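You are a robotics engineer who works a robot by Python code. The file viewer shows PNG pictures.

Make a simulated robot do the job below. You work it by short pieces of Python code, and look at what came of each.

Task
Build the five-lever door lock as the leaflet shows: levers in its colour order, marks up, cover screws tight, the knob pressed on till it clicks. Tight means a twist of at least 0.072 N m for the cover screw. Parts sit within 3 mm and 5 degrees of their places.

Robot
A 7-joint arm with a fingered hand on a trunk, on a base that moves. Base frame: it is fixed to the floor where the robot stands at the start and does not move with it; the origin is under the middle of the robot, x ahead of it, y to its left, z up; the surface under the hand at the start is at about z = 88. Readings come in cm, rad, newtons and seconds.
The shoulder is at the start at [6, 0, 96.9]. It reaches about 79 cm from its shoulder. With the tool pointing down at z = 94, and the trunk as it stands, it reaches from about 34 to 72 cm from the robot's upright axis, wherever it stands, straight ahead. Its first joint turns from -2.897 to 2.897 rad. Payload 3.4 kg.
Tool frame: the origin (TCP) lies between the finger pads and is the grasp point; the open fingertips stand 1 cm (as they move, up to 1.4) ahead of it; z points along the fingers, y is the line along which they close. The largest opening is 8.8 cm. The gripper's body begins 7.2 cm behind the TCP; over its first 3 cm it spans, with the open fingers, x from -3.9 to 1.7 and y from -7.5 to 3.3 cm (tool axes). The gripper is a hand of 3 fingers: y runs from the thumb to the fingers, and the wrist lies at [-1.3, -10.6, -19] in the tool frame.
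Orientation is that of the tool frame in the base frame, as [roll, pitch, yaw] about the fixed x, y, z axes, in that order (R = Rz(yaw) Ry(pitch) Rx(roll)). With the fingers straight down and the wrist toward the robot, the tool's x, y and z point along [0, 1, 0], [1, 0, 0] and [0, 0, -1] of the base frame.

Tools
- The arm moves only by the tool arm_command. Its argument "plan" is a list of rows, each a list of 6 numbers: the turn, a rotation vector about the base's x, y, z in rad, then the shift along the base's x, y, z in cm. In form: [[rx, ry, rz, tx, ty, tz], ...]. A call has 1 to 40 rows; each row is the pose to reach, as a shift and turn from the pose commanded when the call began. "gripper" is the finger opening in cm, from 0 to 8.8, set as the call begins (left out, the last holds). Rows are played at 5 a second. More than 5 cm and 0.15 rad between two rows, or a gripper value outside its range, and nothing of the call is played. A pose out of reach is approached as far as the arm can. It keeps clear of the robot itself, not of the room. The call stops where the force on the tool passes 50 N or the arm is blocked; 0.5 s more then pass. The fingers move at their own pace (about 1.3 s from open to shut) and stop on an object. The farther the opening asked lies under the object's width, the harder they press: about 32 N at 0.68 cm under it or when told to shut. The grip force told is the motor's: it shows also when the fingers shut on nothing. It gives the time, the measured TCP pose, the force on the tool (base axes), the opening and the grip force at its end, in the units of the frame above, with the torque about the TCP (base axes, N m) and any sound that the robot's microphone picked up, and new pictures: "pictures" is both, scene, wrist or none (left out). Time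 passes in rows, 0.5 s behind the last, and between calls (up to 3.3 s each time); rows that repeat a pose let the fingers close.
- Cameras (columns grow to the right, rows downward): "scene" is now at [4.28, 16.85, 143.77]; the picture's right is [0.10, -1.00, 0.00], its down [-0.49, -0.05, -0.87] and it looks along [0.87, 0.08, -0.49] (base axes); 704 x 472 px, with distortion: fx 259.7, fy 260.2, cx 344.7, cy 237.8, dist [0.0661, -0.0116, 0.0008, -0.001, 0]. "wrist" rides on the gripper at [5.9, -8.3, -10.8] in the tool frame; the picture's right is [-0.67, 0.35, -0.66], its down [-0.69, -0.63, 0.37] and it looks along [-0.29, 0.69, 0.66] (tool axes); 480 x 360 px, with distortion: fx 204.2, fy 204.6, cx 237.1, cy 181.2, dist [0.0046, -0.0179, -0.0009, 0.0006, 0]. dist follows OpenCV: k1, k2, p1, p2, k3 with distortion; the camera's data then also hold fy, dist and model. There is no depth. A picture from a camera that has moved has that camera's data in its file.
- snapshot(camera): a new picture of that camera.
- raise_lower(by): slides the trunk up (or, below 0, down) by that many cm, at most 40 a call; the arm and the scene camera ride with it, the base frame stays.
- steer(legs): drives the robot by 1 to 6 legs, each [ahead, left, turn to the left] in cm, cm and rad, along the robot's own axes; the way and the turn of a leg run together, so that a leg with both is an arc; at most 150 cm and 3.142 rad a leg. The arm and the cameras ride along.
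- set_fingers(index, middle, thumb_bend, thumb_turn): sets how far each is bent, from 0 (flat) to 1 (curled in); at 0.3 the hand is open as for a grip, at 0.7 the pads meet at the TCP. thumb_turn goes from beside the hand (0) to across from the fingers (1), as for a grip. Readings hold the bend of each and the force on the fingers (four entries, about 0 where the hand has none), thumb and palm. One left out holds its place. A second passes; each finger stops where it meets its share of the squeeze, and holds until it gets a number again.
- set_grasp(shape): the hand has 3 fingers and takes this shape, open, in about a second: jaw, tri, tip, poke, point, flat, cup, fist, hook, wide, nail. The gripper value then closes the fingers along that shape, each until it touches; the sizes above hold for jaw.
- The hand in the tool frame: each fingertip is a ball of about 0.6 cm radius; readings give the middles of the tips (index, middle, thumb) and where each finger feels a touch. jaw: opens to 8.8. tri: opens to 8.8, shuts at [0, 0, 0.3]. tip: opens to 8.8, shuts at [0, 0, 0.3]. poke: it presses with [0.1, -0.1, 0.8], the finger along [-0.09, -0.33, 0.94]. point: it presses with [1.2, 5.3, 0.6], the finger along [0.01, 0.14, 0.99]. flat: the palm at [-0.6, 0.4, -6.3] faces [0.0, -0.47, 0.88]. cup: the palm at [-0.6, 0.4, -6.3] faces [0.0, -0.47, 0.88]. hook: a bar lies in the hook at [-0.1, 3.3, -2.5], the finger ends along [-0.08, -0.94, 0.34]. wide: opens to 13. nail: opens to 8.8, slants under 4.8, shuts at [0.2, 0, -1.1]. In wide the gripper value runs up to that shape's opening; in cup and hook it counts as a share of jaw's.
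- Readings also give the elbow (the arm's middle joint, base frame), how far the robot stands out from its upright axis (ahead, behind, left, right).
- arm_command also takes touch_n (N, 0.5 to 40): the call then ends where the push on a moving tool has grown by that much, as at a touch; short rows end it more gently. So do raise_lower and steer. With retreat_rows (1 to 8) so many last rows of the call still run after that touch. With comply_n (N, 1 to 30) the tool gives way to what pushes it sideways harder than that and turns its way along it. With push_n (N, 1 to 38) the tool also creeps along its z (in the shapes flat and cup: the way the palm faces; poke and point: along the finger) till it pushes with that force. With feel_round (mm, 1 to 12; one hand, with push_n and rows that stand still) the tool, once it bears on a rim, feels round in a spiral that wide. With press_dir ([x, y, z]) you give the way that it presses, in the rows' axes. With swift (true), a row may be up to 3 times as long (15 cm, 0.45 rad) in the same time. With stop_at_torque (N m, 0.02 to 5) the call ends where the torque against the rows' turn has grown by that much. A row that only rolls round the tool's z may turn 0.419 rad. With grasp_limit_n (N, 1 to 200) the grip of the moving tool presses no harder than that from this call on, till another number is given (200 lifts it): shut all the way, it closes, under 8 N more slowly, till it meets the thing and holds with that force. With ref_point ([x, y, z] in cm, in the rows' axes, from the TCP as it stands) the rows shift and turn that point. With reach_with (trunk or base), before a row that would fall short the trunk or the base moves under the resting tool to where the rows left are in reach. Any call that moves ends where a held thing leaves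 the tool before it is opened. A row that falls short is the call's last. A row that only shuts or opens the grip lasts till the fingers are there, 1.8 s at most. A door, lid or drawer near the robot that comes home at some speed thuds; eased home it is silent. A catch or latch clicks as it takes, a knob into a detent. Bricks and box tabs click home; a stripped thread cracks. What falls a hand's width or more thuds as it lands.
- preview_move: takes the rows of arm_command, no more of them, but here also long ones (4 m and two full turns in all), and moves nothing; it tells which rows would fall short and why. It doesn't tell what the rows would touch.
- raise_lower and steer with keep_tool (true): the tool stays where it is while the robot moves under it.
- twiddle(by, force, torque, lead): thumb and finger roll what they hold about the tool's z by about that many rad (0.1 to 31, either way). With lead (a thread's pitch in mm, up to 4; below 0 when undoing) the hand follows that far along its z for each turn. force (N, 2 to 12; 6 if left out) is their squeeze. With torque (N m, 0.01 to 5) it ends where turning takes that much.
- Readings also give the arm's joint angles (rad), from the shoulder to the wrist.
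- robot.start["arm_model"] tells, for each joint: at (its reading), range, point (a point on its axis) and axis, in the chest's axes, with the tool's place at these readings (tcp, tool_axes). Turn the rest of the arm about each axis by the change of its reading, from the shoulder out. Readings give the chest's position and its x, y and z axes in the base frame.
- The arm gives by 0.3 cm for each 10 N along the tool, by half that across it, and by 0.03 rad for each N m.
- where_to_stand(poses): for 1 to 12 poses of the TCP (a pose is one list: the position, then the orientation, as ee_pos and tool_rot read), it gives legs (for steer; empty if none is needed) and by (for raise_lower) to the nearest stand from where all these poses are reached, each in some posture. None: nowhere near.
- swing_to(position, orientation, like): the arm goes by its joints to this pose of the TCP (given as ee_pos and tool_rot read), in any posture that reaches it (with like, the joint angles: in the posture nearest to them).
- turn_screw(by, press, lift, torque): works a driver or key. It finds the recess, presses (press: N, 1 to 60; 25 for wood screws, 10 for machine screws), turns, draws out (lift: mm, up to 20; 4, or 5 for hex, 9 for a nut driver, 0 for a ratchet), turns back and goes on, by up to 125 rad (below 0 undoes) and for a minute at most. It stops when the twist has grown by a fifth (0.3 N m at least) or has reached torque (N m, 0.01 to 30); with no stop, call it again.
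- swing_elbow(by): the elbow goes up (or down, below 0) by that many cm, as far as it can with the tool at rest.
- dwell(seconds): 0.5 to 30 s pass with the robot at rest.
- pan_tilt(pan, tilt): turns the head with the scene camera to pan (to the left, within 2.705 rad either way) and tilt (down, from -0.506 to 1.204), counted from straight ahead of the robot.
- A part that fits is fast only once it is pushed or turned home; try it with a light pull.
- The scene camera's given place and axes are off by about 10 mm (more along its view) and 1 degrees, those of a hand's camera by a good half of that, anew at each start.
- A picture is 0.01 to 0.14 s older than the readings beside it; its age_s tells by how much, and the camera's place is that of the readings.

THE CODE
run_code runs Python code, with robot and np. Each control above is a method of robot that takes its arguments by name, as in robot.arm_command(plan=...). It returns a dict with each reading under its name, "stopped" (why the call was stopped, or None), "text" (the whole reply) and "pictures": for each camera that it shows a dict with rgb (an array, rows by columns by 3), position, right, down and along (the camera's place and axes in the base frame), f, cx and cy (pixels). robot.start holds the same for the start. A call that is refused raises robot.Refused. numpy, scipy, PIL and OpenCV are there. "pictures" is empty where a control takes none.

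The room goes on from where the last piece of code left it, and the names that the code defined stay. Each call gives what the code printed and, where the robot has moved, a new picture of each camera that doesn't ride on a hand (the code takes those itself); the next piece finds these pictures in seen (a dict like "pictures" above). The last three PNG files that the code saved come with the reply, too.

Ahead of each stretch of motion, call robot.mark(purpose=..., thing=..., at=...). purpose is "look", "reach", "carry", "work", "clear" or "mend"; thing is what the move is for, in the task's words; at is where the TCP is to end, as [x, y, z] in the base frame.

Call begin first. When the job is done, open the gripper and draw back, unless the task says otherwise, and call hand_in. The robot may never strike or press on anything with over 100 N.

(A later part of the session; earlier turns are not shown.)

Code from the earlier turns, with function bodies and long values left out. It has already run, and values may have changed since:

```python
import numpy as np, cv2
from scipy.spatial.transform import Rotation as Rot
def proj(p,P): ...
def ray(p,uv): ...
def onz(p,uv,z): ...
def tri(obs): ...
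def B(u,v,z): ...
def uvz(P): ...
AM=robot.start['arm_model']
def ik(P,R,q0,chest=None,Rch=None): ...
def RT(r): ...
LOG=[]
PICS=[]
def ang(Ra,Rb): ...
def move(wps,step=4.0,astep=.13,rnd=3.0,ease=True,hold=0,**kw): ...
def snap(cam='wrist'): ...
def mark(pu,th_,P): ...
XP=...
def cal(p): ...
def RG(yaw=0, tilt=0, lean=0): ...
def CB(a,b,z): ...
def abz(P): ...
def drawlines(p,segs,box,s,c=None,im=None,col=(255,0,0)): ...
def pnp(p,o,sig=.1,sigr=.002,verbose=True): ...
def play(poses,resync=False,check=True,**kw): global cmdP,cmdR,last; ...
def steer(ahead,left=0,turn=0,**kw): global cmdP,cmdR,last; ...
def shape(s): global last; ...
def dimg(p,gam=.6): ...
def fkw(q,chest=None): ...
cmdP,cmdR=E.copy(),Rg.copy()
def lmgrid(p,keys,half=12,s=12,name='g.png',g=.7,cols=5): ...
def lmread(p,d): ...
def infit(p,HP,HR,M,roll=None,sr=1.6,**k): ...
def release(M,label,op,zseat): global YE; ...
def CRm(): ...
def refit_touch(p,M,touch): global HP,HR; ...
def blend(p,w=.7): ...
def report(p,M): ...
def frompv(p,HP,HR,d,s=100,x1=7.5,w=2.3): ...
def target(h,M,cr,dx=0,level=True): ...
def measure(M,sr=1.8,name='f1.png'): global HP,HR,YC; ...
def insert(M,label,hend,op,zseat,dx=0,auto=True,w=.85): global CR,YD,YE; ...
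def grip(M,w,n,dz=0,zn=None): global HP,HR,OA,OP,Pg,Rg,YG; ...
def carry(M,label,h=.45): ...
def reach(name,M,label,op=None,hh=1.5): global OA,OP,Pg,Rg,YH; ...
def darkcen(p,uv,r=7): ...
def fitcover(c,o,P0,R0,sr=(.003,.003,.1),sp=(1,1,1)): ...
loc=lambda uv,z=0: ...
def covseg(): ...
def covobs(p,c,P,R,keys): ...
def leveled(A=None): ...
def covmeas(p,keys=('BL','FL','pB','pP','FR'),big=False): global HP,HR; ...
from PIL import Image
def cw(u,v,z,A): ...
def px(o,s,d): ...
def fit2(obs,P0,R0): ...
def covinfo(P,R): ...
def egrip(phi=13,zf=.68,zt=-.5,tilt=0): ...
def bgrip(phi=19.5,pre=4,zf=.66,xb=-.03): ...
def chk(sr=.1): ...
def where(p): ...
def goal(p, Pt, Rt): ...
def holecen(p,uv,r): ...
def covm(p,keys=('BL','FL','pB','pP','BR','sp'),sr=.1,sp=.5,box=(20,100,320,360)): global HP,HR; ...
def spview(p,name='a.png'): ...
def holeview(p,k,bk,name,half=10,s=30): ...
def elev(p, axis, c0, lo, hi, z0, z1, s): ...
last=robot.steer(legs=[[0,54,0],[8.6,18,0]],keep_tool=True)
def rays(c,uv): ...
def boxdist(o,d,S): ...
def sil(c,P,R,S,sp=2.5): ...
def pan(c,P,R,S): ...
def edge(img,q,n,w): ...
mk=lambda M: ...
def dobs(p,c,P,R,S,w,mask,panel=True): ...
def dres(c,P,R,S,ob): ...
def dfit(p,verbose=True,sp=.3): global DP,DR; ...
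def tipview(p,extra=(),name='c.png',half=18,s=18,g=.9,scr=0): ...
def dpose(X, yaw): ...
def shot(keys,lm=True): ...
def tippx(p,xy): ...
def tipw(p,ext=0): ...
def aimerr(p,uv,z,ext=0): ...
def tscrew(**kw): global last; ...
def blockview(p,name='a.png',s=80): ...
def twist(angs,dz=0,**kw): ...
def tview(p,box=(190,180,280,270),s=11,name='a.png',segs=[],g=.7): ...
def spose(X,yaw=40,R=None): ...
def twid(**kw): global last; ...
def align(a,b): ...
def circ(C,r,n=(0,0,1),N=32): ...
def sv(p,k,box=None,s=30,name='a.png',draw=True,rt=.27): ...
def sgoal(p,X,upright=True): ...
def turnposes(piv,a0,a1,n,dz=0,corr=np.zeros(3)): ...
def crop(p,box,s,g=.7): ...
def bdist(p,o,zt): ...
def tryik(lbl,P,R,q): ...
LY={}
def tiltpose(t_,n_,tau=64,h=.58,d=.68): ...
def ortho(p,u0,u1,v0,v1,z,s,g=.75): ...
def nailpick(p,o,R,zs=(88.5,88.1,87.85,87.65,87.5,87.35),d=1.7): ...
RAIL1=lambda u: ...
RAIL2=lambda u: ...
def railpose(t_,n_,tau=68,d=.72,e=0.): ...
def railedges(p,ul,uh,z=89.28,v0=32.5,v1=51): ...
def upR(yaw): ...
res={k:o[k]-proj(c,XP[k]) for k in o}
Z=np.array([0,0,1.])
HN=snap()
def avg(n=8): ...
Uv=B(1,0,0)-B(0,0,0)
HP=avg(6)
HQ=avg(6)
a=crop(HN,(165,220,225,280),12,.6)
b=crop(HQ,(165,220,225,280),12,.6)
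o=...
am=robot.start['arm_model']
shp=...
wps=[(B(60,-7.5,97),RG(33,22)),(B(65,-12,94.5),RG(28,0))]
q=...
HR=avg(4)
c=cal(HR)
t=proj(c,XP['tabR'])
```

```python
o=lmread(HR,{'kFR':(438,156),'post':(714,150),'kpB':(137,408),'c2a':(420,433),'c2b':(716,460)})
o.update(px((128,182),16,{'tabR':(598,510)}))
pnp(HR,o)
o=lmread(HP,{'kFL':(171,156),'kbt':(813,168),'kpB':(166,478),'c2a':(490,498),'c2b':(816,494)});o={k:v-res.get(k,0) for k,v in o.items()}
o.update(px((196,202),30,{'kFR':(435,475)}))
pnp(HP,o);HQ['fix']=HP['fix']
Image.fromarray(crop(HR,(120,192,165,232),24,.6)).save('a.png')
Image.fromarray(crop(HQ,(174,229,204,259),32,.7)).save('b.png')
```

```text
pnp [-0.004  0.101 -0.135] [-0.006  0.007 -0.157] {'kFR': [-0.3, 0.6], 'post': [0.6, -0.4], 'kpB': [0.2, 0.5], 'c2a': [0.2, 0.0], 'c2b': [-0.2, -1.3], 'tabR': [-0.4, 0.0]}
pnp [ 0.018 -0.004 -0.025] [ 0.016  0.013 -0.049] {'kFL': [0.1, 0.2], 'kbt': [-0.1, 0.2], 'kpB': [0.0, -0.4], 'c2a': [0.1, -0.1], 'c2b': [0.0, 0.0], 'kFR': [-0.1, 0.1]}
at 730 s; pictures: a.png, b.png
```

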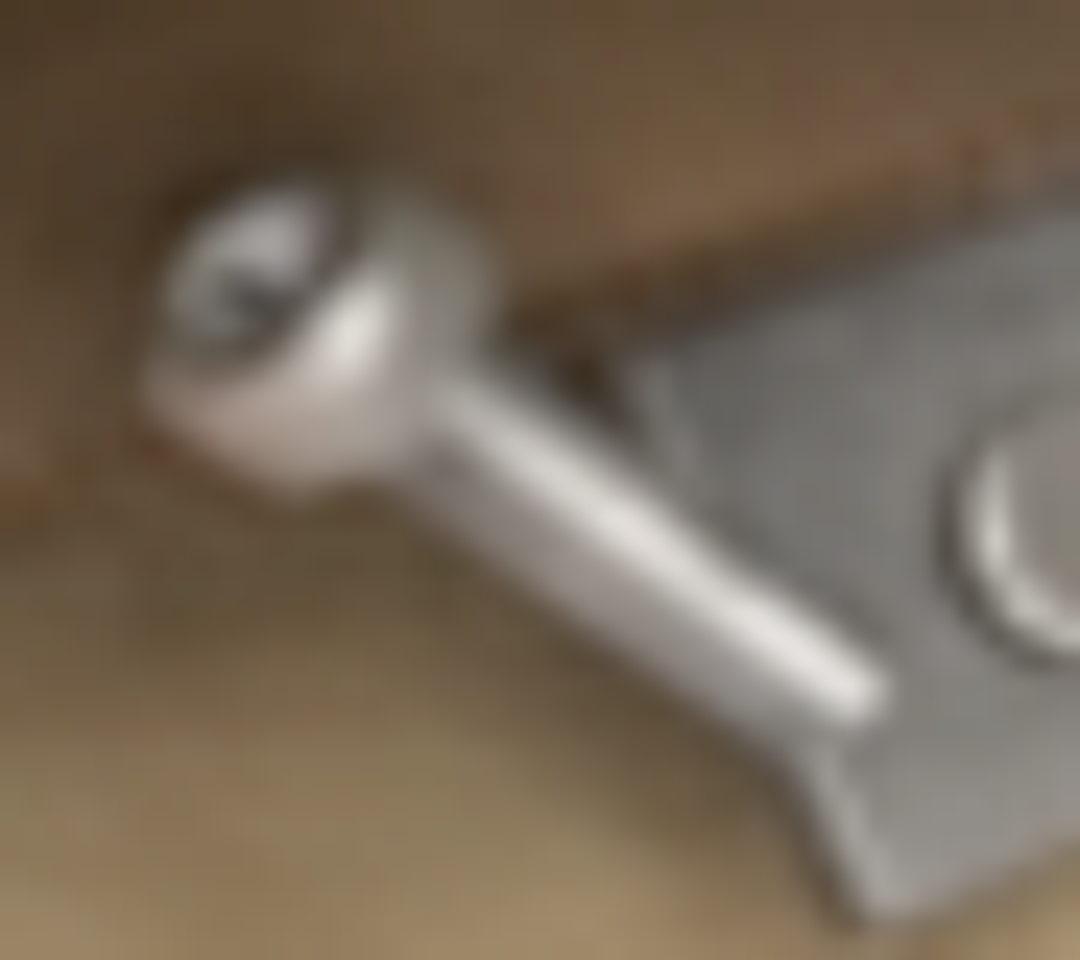

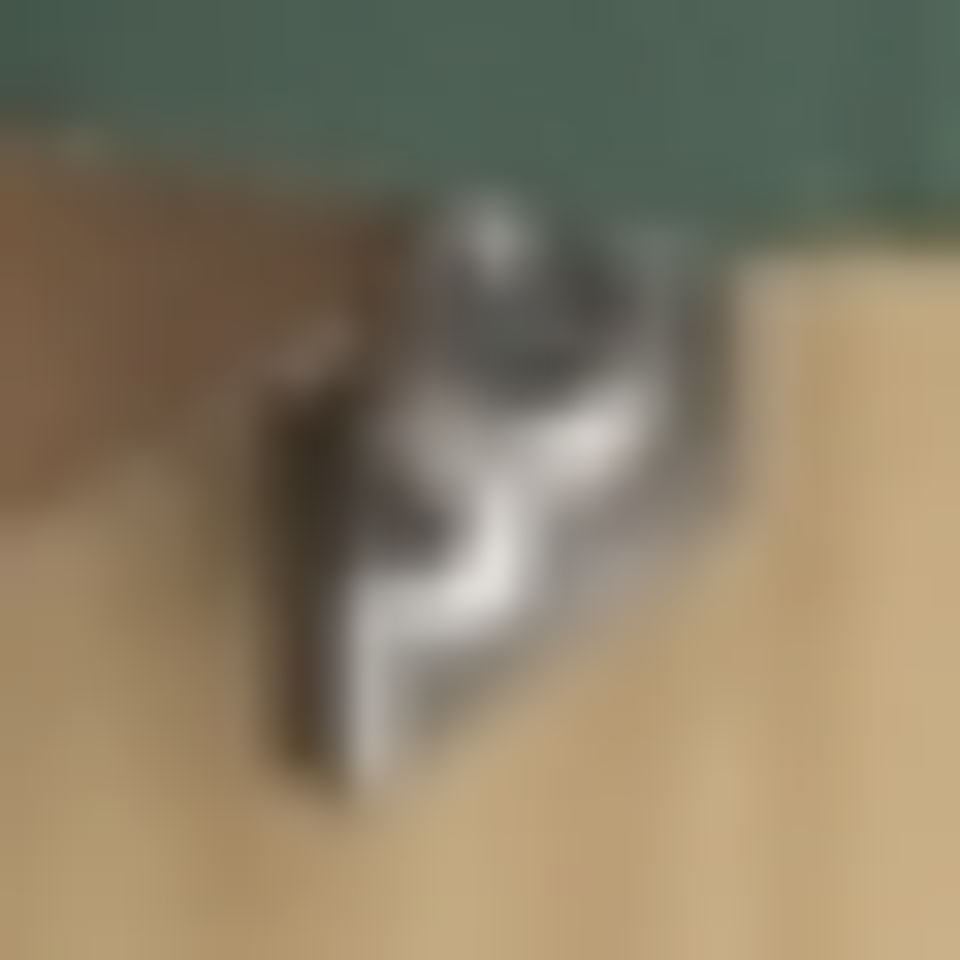

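```python
o1=px((120,192),24,{'h':(252,288),'t':(830,708)});o2=px((174,229),32,{'h':(535,298),'t':(435,555)})
Xh,e1=tri([(cal(HR),o1['h']),(cal(HQ),o2['h'])]);Xt,e2=tri([(cal(HR),o1['t']),(cal(HQ),o2['t'])])
s=Xt-Xh;print(uvz(Xh),e1,uvz(Xt),e2,np.linalg.norm(s),uvz(s)/np.linalg.norm(s))
def scr(Xh,Xt,hh=.42):
    s=(Xt-Xh);s/=np.linalg.norm(s)
    return circ(Xh+.08*s,.46,s)+circ(Xh+hh*s,.46,s)+circ(Xt,.25,s)+circ(Xh+hh*s,.25,s)+[(Xh,Xt)]
brd=[(CB(-7.3,-10,89.5),CB(7.3,-10,89.5)),(CB(-7.3,-10,89.2),CB(7.3,-10,89.2)),(CB(-7.3,-10,88.03),CB(7.3,-10,88.03))]
a=drawlines(dimg(HR,.6),scr(Xh,Xt)+brd,(120,192,165,232),18);b=drawlines(dimg(HQ,.7),scr(Xh,Xt)+brd,(174,229,204,259),24)
Image.fromarray(np.hstack([a,b])).save('a.png')
# board corners
for nm,(p,uv) in {'FR':(HR,(117/2.5,600/2.5)),'BR':(HR,(556/2.5,440/2.5))}.items():
    print(nm,[uvz(onz(cal(p),np.array(uv)-.5,z)) for z in (89.5,89.2)])
X,e=tri([(cal(HR),np.array([117/2.5,600/2.5])-.3),(cal(HQ),np.array([440/3,788/3])-.33)]);print(uvz(X),e,abz(X))
X,e=tri([(cal(HR),px((120,192),24,{'a':(885,920)})['a']),(cal(HQ),px((174,229),32,{'a':(365,790)})['a'])]);print(uvz(X),e,abz(X))
```

```text
[60.521 -8.026 89.96 ] [array([-0.,  0.]), array([ 0., -0.])] [62.228 -9.693 88.504] [array([ 0.1, -0.2]), array([-0.1,  0.1])] 2.7954486063544928 [ 0.611 -0.596 -0.521]
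FR [array([55.841, -8.445, 89.5  ]), array([55.858, -8.397, 89.2  ])]
BR [array([70.402, -8.039, 89.5  ]), array([70.701, -7.983, 89.2  ])]
[55.913 -8.361 89.294] [array([ 0.8, -1.5]), array([-0.7,  1.2])] [-7.265 -9.967 89.294]
[ 62.171 -10.438  88.308] [array([-0.1,  0.3]), array([ 0.1, -0.2])] [ -1.039 -12.14   88.308]
at 730 s; pictures: a.png
```

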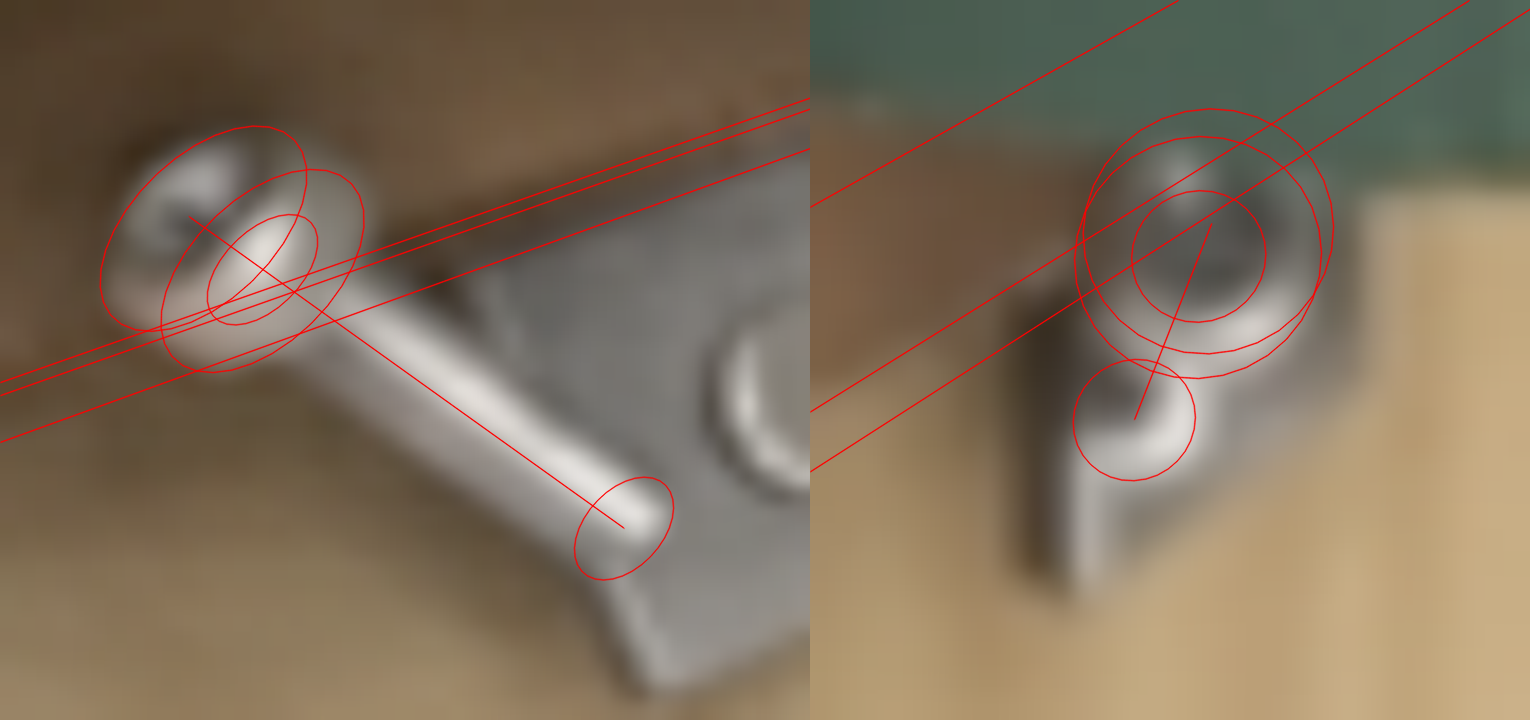

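```python
LY['Bh'],LY['Bt2']=Xh,Xt
sel=[p for p in PICS if p['cam']=='wrist' and p['tips'][0][2]<-.8 and p['tips'][0][1]<.7]
print([(p['id'],np.round(uvz(p['ee']),1).tolist()) for p in sel])
tiles=[]
for p in sel[:12]:
    im=crop(p,(205,180,295,270),4,.7).copy();cv2.putText(im,str(p['id']),(3,14),0,.5,(0,255,255),1);tiles.append(im)
while len(tiles)%4: tiles.append(np.zeros_like(tiles[0]))
Image.fromarray(np.vstack([np.hstack(tiles[i:i+4]) for i in range(0,len(tiles),4)])).save('a.png')
for l in LOG:
    r=l[2]
    if 520<r['time_s']<633: print(r['time_s'],r['shape'],r['width'],r['grip_force'],np.round(uvz(r['ee_pos']),1),np.round(ang(RT(r)),0),r.get('touch'),r['fingertips'][0],r['fingertips'][2])
```

```text
[(251, [71.8, 9.1, 87.4]), (252, [71.8, 9.1, 89.3]), (253, [76.5, 23.9, 87.6]), (255, [88.0, 25.3, 88.3]), (261, [68.9, 34.1, 89.9]), (262, [68.7, 34.0, 88.9]), (265, [68.8, 38.5, 89.0])]
Traceback (most recent call last):
  File "code370", line 11, in <module>
    if 520<r['time_s']<633: print(r['time_s'],r['shape'],r['width'],r['grip_force'],np.round(uvz(r['ee_pos']),1),np.round(ang(RT(r)),0),r.get('touch'),r['fingertips'][0],r['fingertips'][2])
                                                                                                                          ~~~^^^^^^^
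TypeError: ang() missing 1 required positional argument: 'Rb'
at 730 s; pictures: a.png
```

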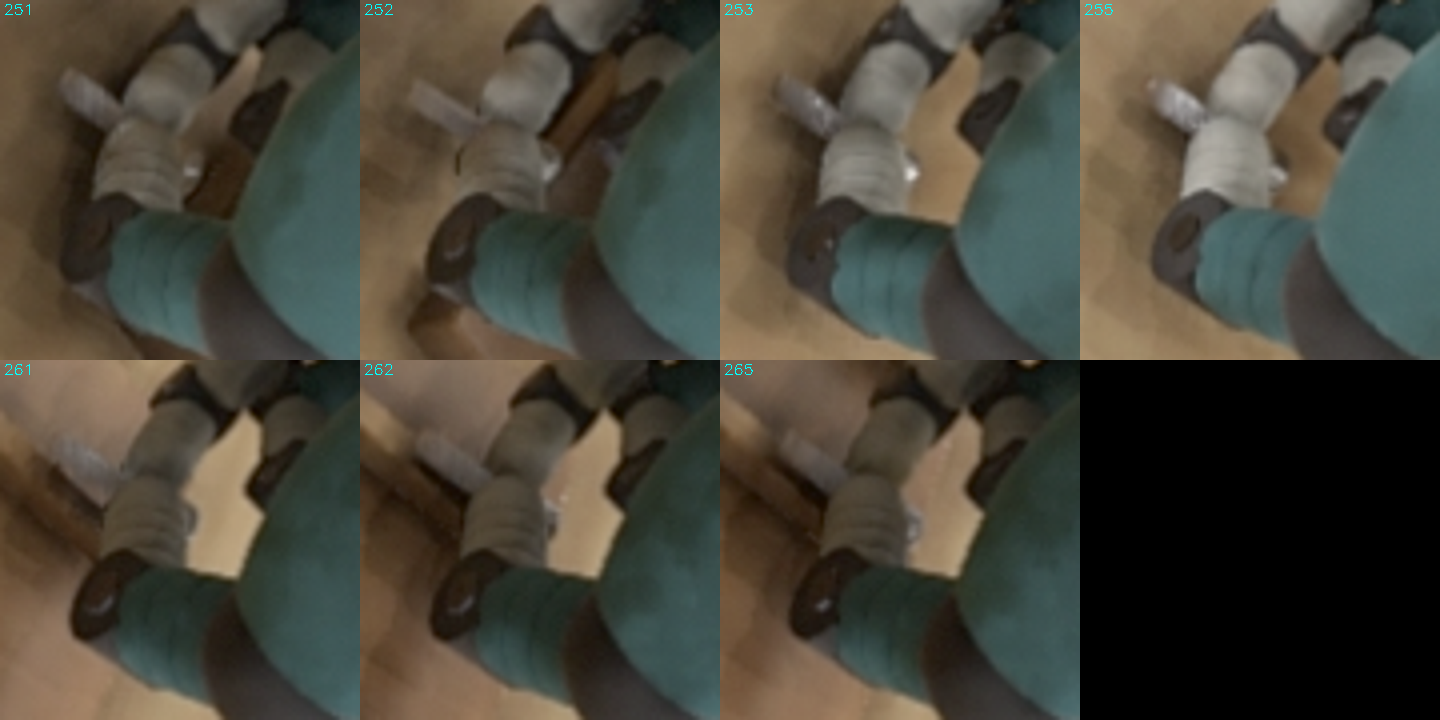

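```python
p=PICS[251];q_=dict(p);q_['fix']=(np.zeros(3),np.eye(3));c0=cal(q_)
def onpl(c,uv,ax,val):
    d=ray(c,np.array(uv,float));C=np.array(c['position']);return C+d*(val-C[ax])/d[ax]
o=px((205,180),4,{'thK':(92,243),'thP':(200,275),'ixK':(205,45),'ixT':(160,90),'thT':(135,150),'tip':(68,82),'sh':(115,116),'hd':(190,172)})
for k in o: print(k,np.round(onpl(c0,o[k],0,.22),2),np.round(onpl(c0,o[k],1,-.17),2))
print(p['tips'])
Image.fromarray(crop(p,(195,130,355,300),6,.7)).save('a.png')
print(AM.keys())
```

```text
thK [ 0.22 -2.3  -0.71] [-1.75 -0.17  2.81]
thP [ 0.22 -3.31 -3.39] [-3.27 -0.17  1.12]
ixK [ 0.22  1.71 -1.46] [ 1.25 -0.17 -3.17]
ixT [ 0.22  0.93 -0.66] [ 0.88 -0.17 -1.84]
thT [ 0.22 -0.49 -0.73] [-0.   -0.17 -0.33]
tip [0.22 2.88 3.37] [ 1.72 -0.17 -0.44]
sh [0.22 0.74 0.48] [ 0.77 -0.17 -0.63]
hd [ 0.22 -1.46 -2.43] [-0.82 -0.17 -0.91]
[[ 0.41  0.27 -1.05]
 [-0.67 -0.33 -4.32]
 [ 0.35 -0.9  -1.19]]
dict_keys(['at', 'range', 'point', 'axis', 'slides', 'tcp', 'tool_axes'])
at 730 s; pictures: a.png
```

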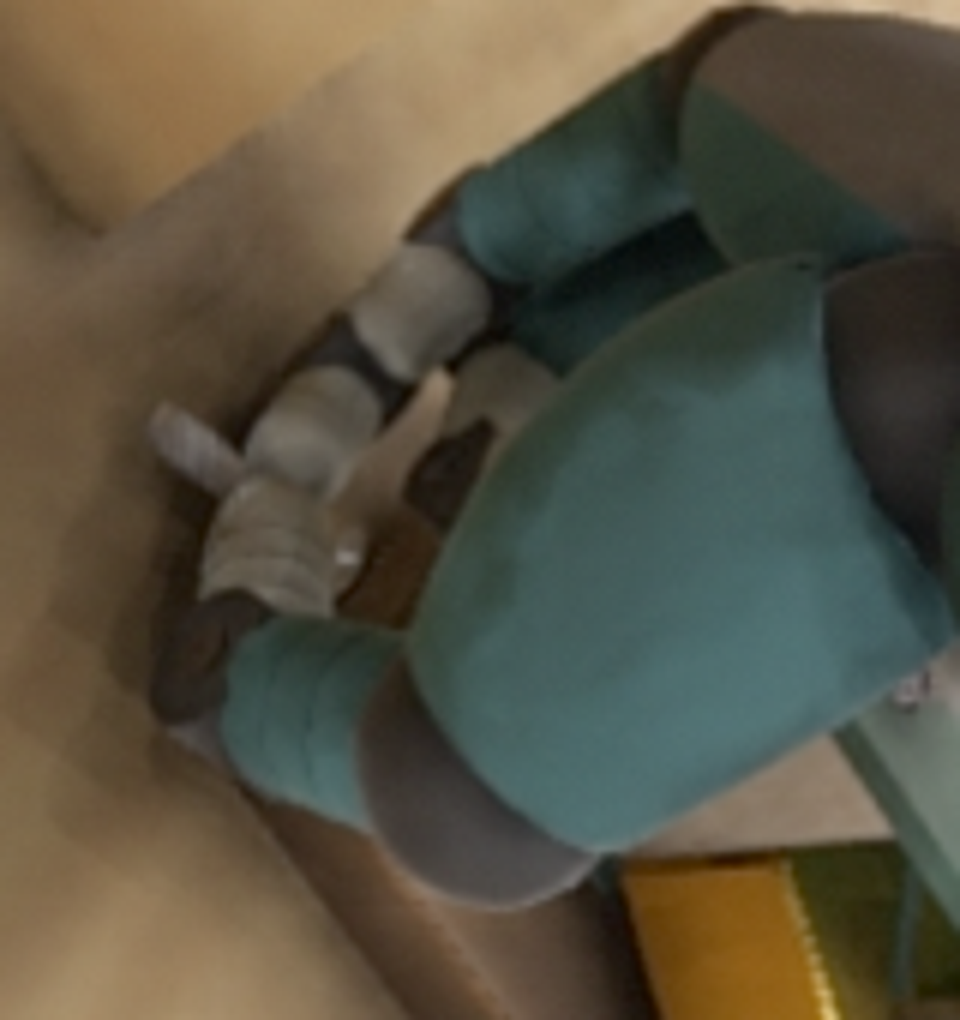

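```python
NP=np.array([.27,-.17,-.76])
def leanpose(Xt,Xh,roll=0,skew=6,d=1.6):
    s=(Xt-Xh)/np.linalg.norm(Xt-Xh);G=Xt-d*s
    x=-s;y=np.cross(-Z,x);y/=np.linalg.norm(y);z=np.cross(x,y);R=np.c_[x,y,z]
    R=R@Rot.from_rotvec([-np.radians(roll),0,0]).as_matrix()@Rot.from_rotvec([0,-np.radians(skew),0]).as_matrix()
    return G-R@NP,R
PB,RB=leanpose(LY['Bt2'],LY['Bh'],24,6)
print(uvz(PB),[np.round(uvz(RB[:,i]),2) for i in range(3)],'screw dir in tool',RB.T@((LY['Bt2']-LY['Bh'])/2.795))
def RH(head,pitch=6): return RG(head+90,90-pitch)
R=RH(0);print([np.round(uvz(R[:,i]),2) for i in range(3)])
print(LY['Ar'])
```

```text
[61.556 -8.407 88.648] [array([-0.61,  0.66,  0.44]), array([0.79, 0.51, 0.35]), array([ 0.01,  0.56, -0.83])] screw dir in tool [-0.995  0.     0.105]
[array([-0.1 ,  0.  , -0.99]), array([0., 1., 0.]), array([ 0.99, -0.  , -0.1 ])]
(array([63.749, 46.07 , 89.53 ]), array([61.426, 45.711, 89.74 ]))
at 730 s; pictures: none, as the robot has not moved
```

```python
def RH(head,pitch=6): return RG(head-90,-(90-pitch))
R=RH(0);print([np.round(uvz(R[:,i]),2) for i in range(3)])
NT=NP+1.6*np.array([-.995,0,.105])
PA,RA=leanpose(LY['Ar'][0],LY['Ar'][1],0,6)
print(uvz(PA),[np.round(uvz(RA[:,i]),2) for i in range(3)])
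lo,hi=np.array(AM['range']).T
rng=np.random.default_rng(0)
def sols(P,R,chest,n=14):
    out=[]
    for i in range(n):
        q0=rng.uniform(lo*.7,hi*.7);q0[0]=rng.uniform(-.8,.8);q0[1]=rng.uniform(0,1.2);q0[2]=rng.uniform(-1,1)
        q,e=ik(P,R,q0,chest)
        if e<.15: out.append(q)
    return out
def best(P,R,chest):
    o=sols(P,R,chest);d={}
    for q in o:
        k=(q[5]>0);m=np.min(np.minimum(q-lo,hi-q));pts=fkw(q,chest)[2]
        if pts[3][2]<100: continue
        if k not in d or m>d[k][0]: d[k]=(round(m,2),np.round(q,2).tolist())
    return d
ch0=np.array(last['chest position']);print(uvz(ch0))
for cu,cv in [(16.2,24.8),(16.2,12),(12,8)]:
    ch=B(cu,cv,ch0[2]);print('chest',cu,cv)
    for nm,(P,R) in {'B':(PB,RB),'FR0':(XP['kFR']-RH(0)@NT,RH(0)),'FR25':(XP['kFR']-RH(25)@NT,RH(25)),'A':(PA,RA),'FL0':(XP['kFL']-RH(0)@NT,RH(0)),'FL-20':(XP['kFL']-RH(-20)@NT,RH(-20))}.items():
        W=P+R@np.array([-1.3,-10.6,-19]);print('  ',nm,np.round(uvz(W),0),round(np.linalg.norm(W-ch-6*Uv),1),best(P,R,ch))
```

```text
[array([0.1 , 0.  , 0.99]), array([ 0., -1.,  0.]), array([ 0.99,  0.  , -0.1 ])]
[69.472 34.498 88.917] [array([-1.  ,  0.02, -0.02]), array([0.02, 1.  , 0.  ]), array([ 0.02, -0.  , -1.  ])]
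[ 16.22   24.668 110.82 ]
chest 16.2 24.8
   B [ 54. -25. 100.] 60.1 {}
   FR0 [40.  5. 95.] 30.8 {np.True_: (np.float64(0.01), [-0.21, 1.3, -0.88, 2.27, -2.85, 1.4, -0.76]), np.False_: (np.float64(0.3), [-0.04, 1.14, -0.75, 2.27, 0.19, -1.44, 2.19])}
   FR25 [37. -4. 95.] 35.7 {np.True_: (np.float64(0.51), [1.28, 0.9, 0.2, 2.05, 2.16, 1.25, -1.56]), np.False_: (np.float64(0.51), [1.09, 0.88, 0.02, 2.05, -0.9, -1.35, 1.66])}
   A [ 70.  24. 108.] 48.1 {np.True_: (np.float64(1.1), [0.3, 0.91, 0.42, 1.41, 0.41, 0.91, -1.85]), np.False_: (np.float64(0.66), [-0.13, 0.87, -0.2, 1.41, -2.2, -1.09, 1.03])}
   FL0 [40. 19. 95.] 24.3 {np.False_: (np.float64(0.04), [0.3, 0.82, -0.01, 2.53, 0.34, -1.68, 1.58]), np.True_: (np.float64(0.04), [-0.9, 1.34, -0.8, 2.53, -2.36, 1.11, -0.71])}
   FL-20 [44. 25. 95.] 27.3 {np.False_: (np.float64(0.16), [-0.19, 0.82, -0.16, 2.41, 1.05, -1.43, 1.64]), np.True_: (np.float64(0.16), [-0.42, 0.87, -0.35, 2.41, -2.01, 1.29, -1.43])}
chest 16.2 12
   B [ 54. -25. 100.] 50.0 {np.False_: (np.float64(0.63), [0.94, 1.09, 0.12, 1.29, -2.2, -1.38, 1.29]), np.True_: (np.float64(0.75), [1.15, 1.14, 0.45, 1.29, 0.65, 1.25, -1.73])}
   FR0 [40.  5. 95.] 24.7 {np.False_: (np.float64(0.05), [1.67, 1.45, 0.84, 2.51, -0.48, -1.55, 0.44]), np.True_: (np.float64(0.05), [-0.28, 0.94, -0.48, 2.51, -2.61, 1.49, -1.18])}
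   FR25 [37. -4. 95.] 26.8 {np.False_: (np.float64(0.14), [0.77, 0.81, -0.02, 2.43, -0.58, -1.58, 1.46]), np.True_: (np.float64(0.14), [0.42, 0.85, -0.3, 2.43, 2.71, 1.69, -1.48])}
   A [ 70.  24. 108.] 49.6 {np.True_: (np.float64(1.14), [-0.12, 0.92, 0.2, 1.31, 0.64, 0.84, -1.75]), np.False_: (np.float64(0.9), [-0.58, 0.98, -0.51, 1.31, -1.89, -1.1, 1.17])}
   FL0 [40. 19. 95.] 24.6 {np.False_: (np.float64(0.05), [-0.17, 0.83, 0.16, 2.51, 0.94, -1.7, 1.59]), np.True_: (np.float64(0.05), [-2.06, 1.87, -0.88, 2.51, -0.09, 0.05, -2.37])}
   FL-20 [44. 25. 95.] 30.0 {np.False_: (np.float64(0.27), [-0.2, 0.86, 0.28, 2.3, 1.38, -1.7, 1.46]), np.True_: (np.float64(0.27), [-1.68, 1.43, -0.94, 2.3, -0.61, 0.57, -2.15])}
chest 12 8
   B [ 54. -25. 100.] 50.0 {np.False_: (np.float64(0.44), [0.46, 1.14, -0.43, 1.28, -1.68, -1.56, 1.23]), np.True_: (np.float64(0.86), [1.13, 1.2, 0.62, 1.28, 0.55, 1.12, -1.62])}
   FR0 [40.  5. 95.] 27.2 {np.False_: (np.float64(0.15), [0.7, 0.92, 0.47, 2.41, 0.26, -1.71, 1.18]), np.True_: (np.float64(0.15), [-0.89, 1.19, -0.78, 2.41, -2.3, 1.04, -0.97])}
   FR25 [37. -4. 95.] 27.4 {np.True_: (np.float64(0.16), [-0.89, 1.7, -0.97, 2.4, -2.63, 1.41, -0.34]), np.False_: (np.float64(0.16), [0.27, 0.83, -0.22, 2.4, -0.22, -1.6, 1.65])}
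   A [ 70.  24. 108.] 54.7 {np.True_: (np.float64(0.84), [-0.2, 1.16, 0.22, 0.88, 0.5, 0.97, -1.55]), np.False_: (np.float64(0.84), [-0.52, 1.2, -0.49, 0.88, -1.94, -1.16, 1.4])}
   FL0 [40. 19. 95.] 29.0 {np.True_: (np.float64(0.23), [-0.78, 0.85, -0.26, 2.34, -1.91, 1.31, -1.54]), np.False_: (np.float64(0.23), [-0.73, 0.84, -0.22, 2.34, 1.21, -1.35, 1.58])}
   FL-20 [44. 25. 95.] 35.0 {np.False_: (np.float64(0.48), [-0.57, 0.87, -0.0, 2.09, 1.58, -1.49, 1.32]), np.True_: (np.float64(0.48), [-0.55, 0.87, 0.01, 2.09, -1.57, 1.5, -1.82])}
at 730 s; pictures: none, as the robot has not moved
```

```python
s=snap('scene');c=cal(s)
Image.fromarray(s['rgb'][220:472,250:704]).resize((1362,756),Image.BICUBIC).save('a.png')
for nm,uv in {'footL':(291,305),'footL2':(310,305),'footR':(516,300),'footR2':(665,252),'baseFL':(336,290)}.items():
    print(nm,[uvz(onz(c,np.array(uv,float),z)) for z in (0,10,30)])
print([ (l[2]['time_s'],l[2]['robot x, y, heading']) for l in LOG[::40]])
```

```text
footL [array([51.236, 71.467,  0.   ]), array([48.997, 69.439, 10.   ]), array([44.521, 65.383, 30.   ])]
footL2 [array([51.108, 60.532,  0.   ]), array([48.878, 59.222, 10.   ]), array([44.419, 56.602, 30.   ])]
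footR [array([ 54.145, -57.614,   0.   ]), array([ 51.716, -51.163,  10.   ]), array([ 46.857, -38.261,  30.   ])]
footR2 [array([  84.022, -152.459,    0.   ]), array([  79.63 , -139.778,   10.   ]), array([  70.846, -114.415,   30.   ])]
baseFL [array([59.741, 45.607,  0.   ]), array([56.944, 45.278, 10.   ]), array([51.35 , 44.619, 30.   ])]
[(12.3, [22.79, 22.48, 0.176]), (100.1, [9.1, 23.85, 0.174]), (205.2, [23.49, 26.0, 0.182]), (282.6, [23.49, 26.0, 0.182]), (376.2, [26.73, -42.94, 0.171]), (571.9, [23.16, 28.77, 0.171]), (668.3, [11.61, 27.41, 0.166])]
at 732 s; pictures: a.png
```

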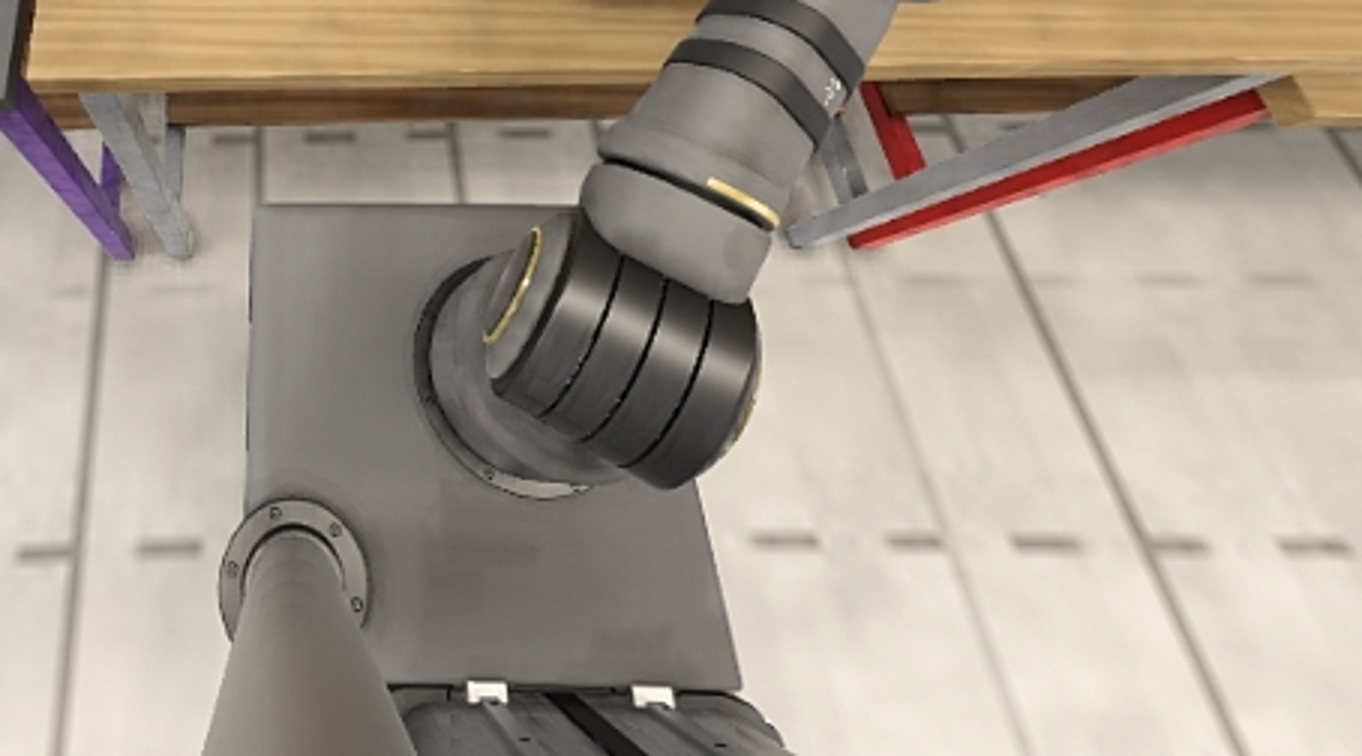

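```python
mark('mend','cover screw',PB)
steer(-5.1,-16.7,0,keep_tool=True)
shape('nail')
print(last['joint angles'])
Ph=PB-RB[:,2]*2.0
wps=[(Ph-RB[:,2]*1.5,RB),(Ph,RB)]
q=np.array(last['joint angles'])
for P,R in wps:
    q,e=ik(P,R,q);print(np.round(q,2),round(e,2))
move(wps,rnd=1.5,gripper=1.5,grasp_limit_n=8,hold=2)
HS=avg(4);HS['fix']=(HS['ee'],HS['R'])
Image.fromarray(HS['rgb']).resize((1200,900),Image.BICUBIC).save('b.png')
Image.fromarray(drawlines(dimg(HS,.6),scr(Xh,Xt),(170,170,280,270),10)).save('a.png')
lmgrid(HS,['kFL','kFR','post','kbt','kpB','c2a','c2b','c2c','tabR','bdFR'],half=10,s=12,cols=5)
print(last['joint angles'],HS['tips'])
```

```text
t 736.5 uvz [ 64.993 -12.293  94.64 ] rot [-0.2  0.  28.3] F [0.  0.1 0.3] M [ 0.03 -0.02 -0.01] w 0.0 g 4.3 ff [0.0, 0.0, 0.0, 0.1, 0.0, 0.0]
chest [ 11.149   7.772 110.96 ] [9.36, 9.66, 0.169]
[-0.075, 0.991, -1.009, 1.466, -1.585, -1.255, 1.323]
[ 0.33  1.22 -0.73  1.19 -1.46 -1.75  1.32] 0.0
[ 0.31  1.24 -0.72  1.22 -1.45 -1.73  1.29] 0.0
t 741.8 uvz [61.383 -9.442 90.29 ] rot [ 32.5 -11.2  36.4] F [-0.8  0.2 -0.3] M [-0.01 -0.03 -0.04] w 1.65 g 0.0 ff [0.0, 0.0, 0.0, 0.1, 0.0, 0.0]
   > mean force: [-0.17, -0.02, -0.82]
   ee-cmd [-0.158  0.08  -0.017]
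[0.328, 1.225, -0.696, 1.215, -1.471, -1.717, 1.299] [[ 0.16  1.37 -1.01]
 [-0.69 -0.29 -3.91]
 [ 0.13 -1.47 -1.18]]
at 742 s; pictures: scene, b.png, a.png, g.png
```

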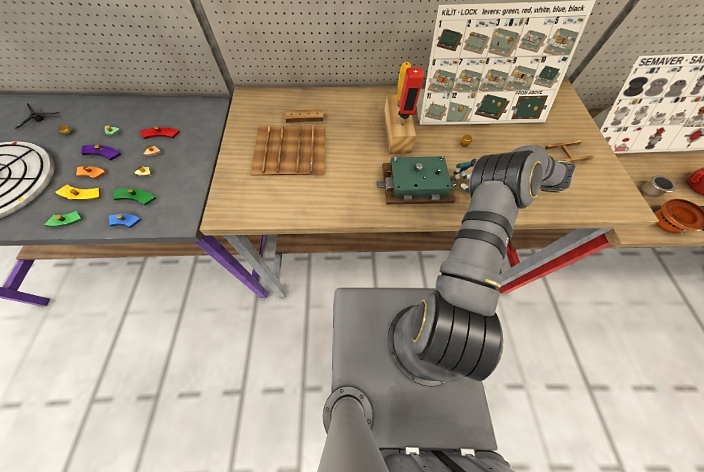

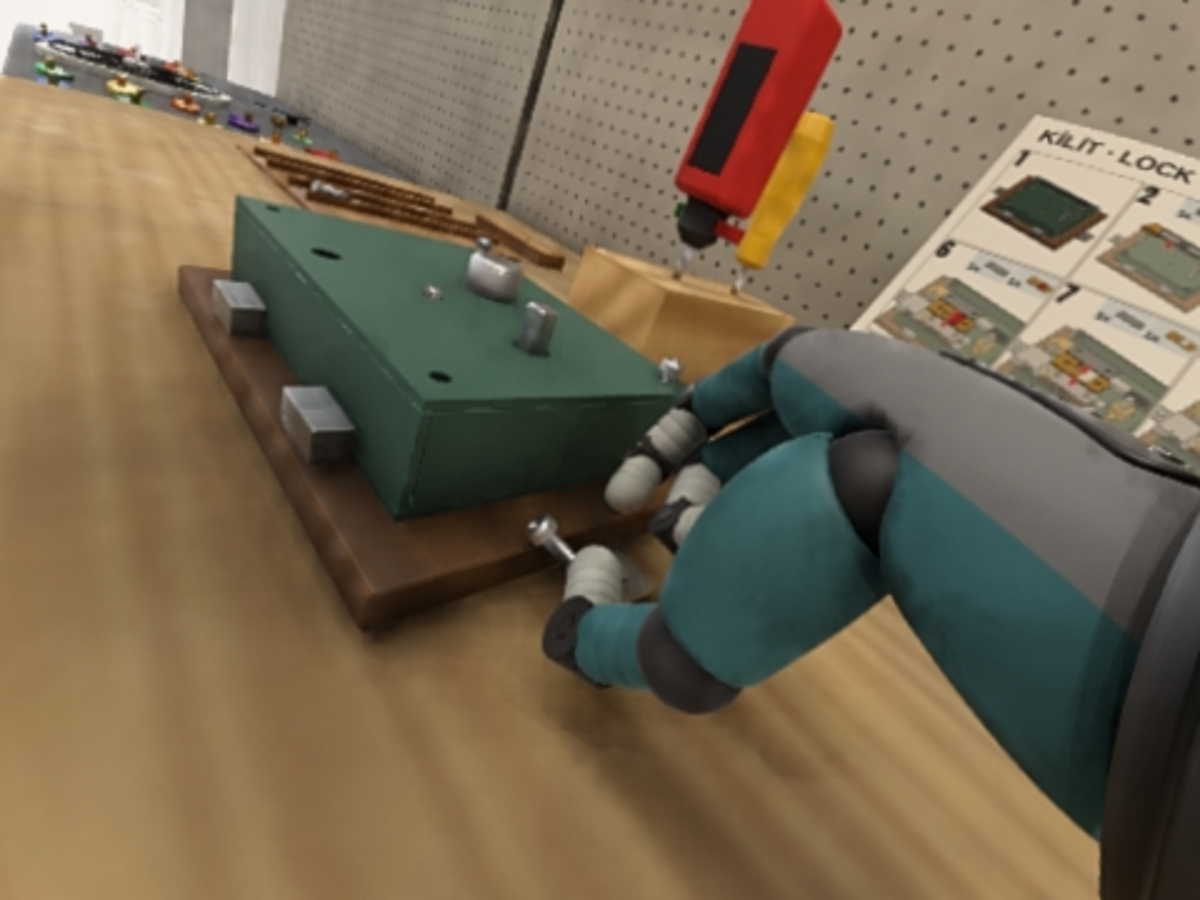

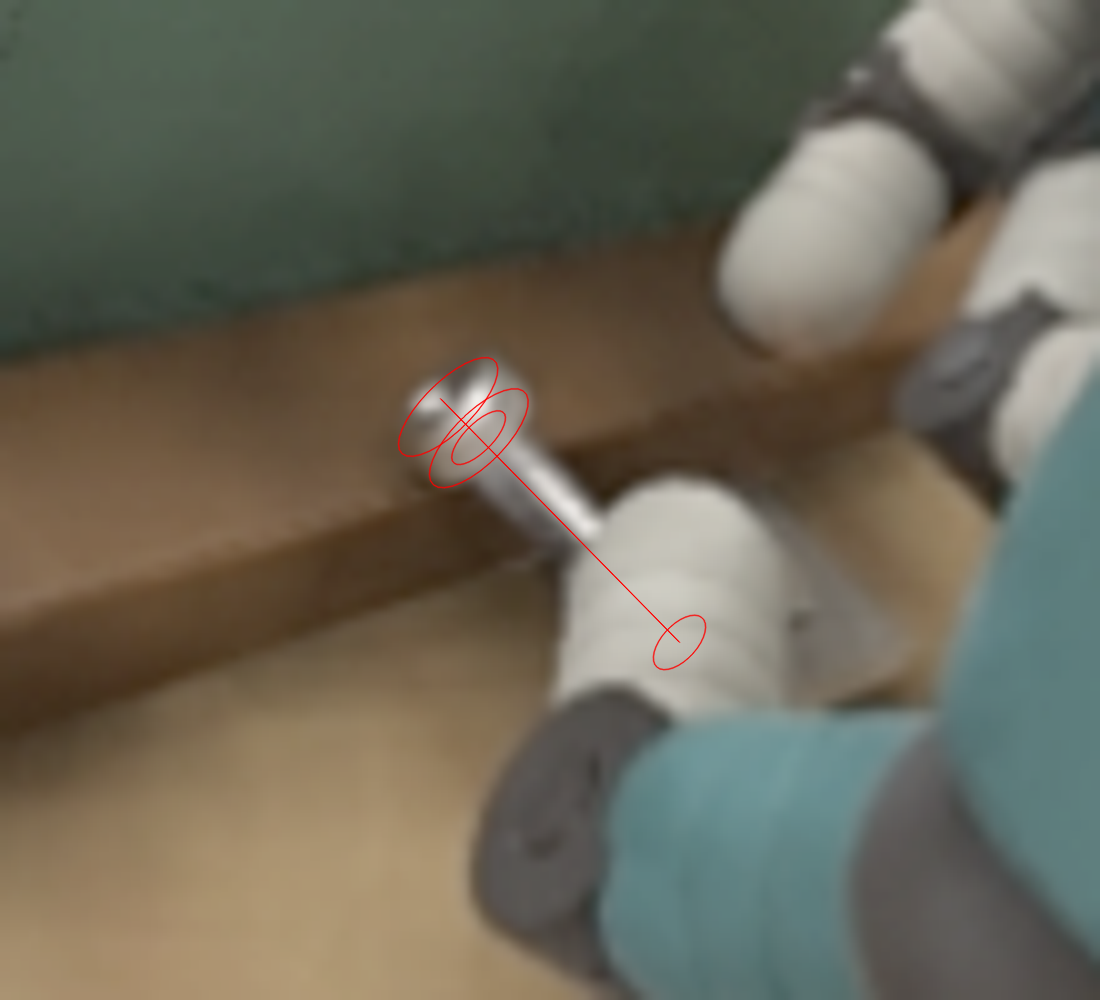

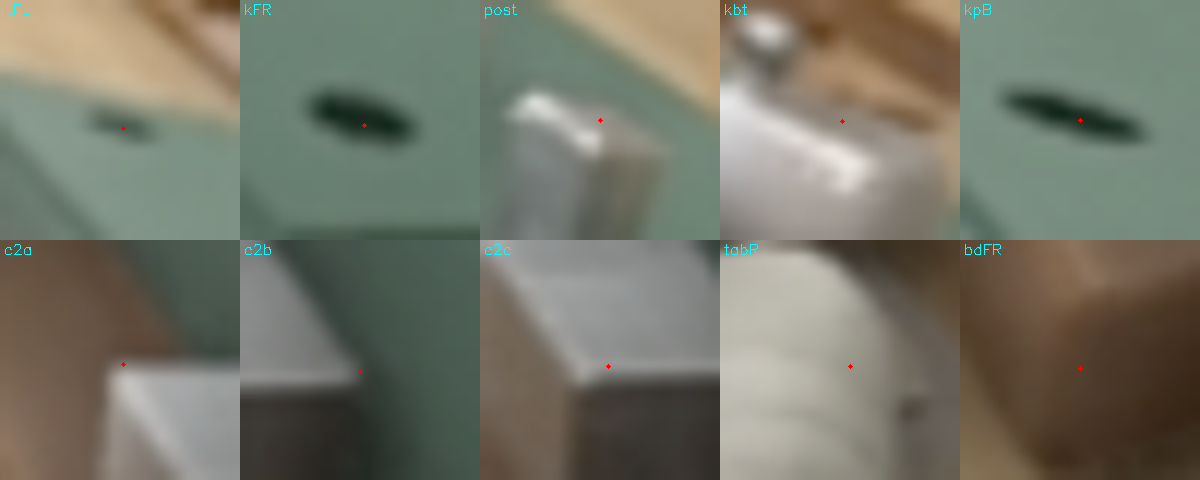

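```python
XP['Bh']=Xh
o=lmread(HS,{'kFL':(122,126),'kFR':(362,118),'post':(592,123),'kpB':(1074,117),'c2a':(112,367),'c2b':(361,378)})
o.update(px((170,170),10,{'Bh':(450,392)}))
pnp(HS,o)
P,R=HS['fix'];print('true',uvz(P),'cmd',uvz(cmdP),'rot err',np.degrees(Rot.from_matrix(R@RB.T).as_rotvec()))
G=PB+RB@NP
Pg=cmdP+(G-(P+R@NP))
print(uvz(Pg-cmdP),R.T@(Pg-cmdP))
zz=RB[:,2]
ps=[(Pg-zz*d,RB) for d in (1.6,1.1,.7,.45,.25,.1,0)]
mark('mend','cover screw',Pg)
play(ps,touch_n=2.0)
HT=avg(4);HT['fix']=(P+(cmdP-HS['cmd'][0]),R)
im=drawlines(dimg(HT,.6),scr(Xh,Xt),(200,175,280,255),13);Image.fromarray(im).save('a.png')
lmgrid(HT,['kFL','kFR','post','kpB','c2a','c2b'],half=10,s=14,cols=3)
print(HT['tips'])
```

```text
pnp [ 0.017  0.011 -0.025] [ 0.062  0.033 -0.074] {'kFL': [-0.3, 0.1], 'kFR': [0.0, 0.4], 'post': [0.6, -0.4], 'kpB': [0.2, 0.2], 'c2a': [0.6, -0.3], 'c2b': [-0.3, -0.6], 'Bh': [-1.0, 0.5]}
true [61.4   -9.431 90.265] cmd [61.541 -9.523 90.307] rot err [-0.108  0.39  -0.102]
[ 0.152  1.023 -1.619] [-0.131  0.084  1.915]
t 743.6 uvz [61.506 -8.571 88.81 ] rot [ 32.5 -11.2  36.4] F [-0.3 -0.2  0. ] M [ 0.    0.01 -0.02] w 1.61 g 0.0 ff [0.0, 0.1, 0.1, 0.1, 0.0, 0.1]
   ee-cmd [-0.187 -0.071  0.122]
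[[ 0.16  1.37 -1.01]
 [-0.69 -0.29 -3.91]
 [ 0.23 -1.4  -1.22]]
at 744 s; pictures: scene, a.png, g.png
```

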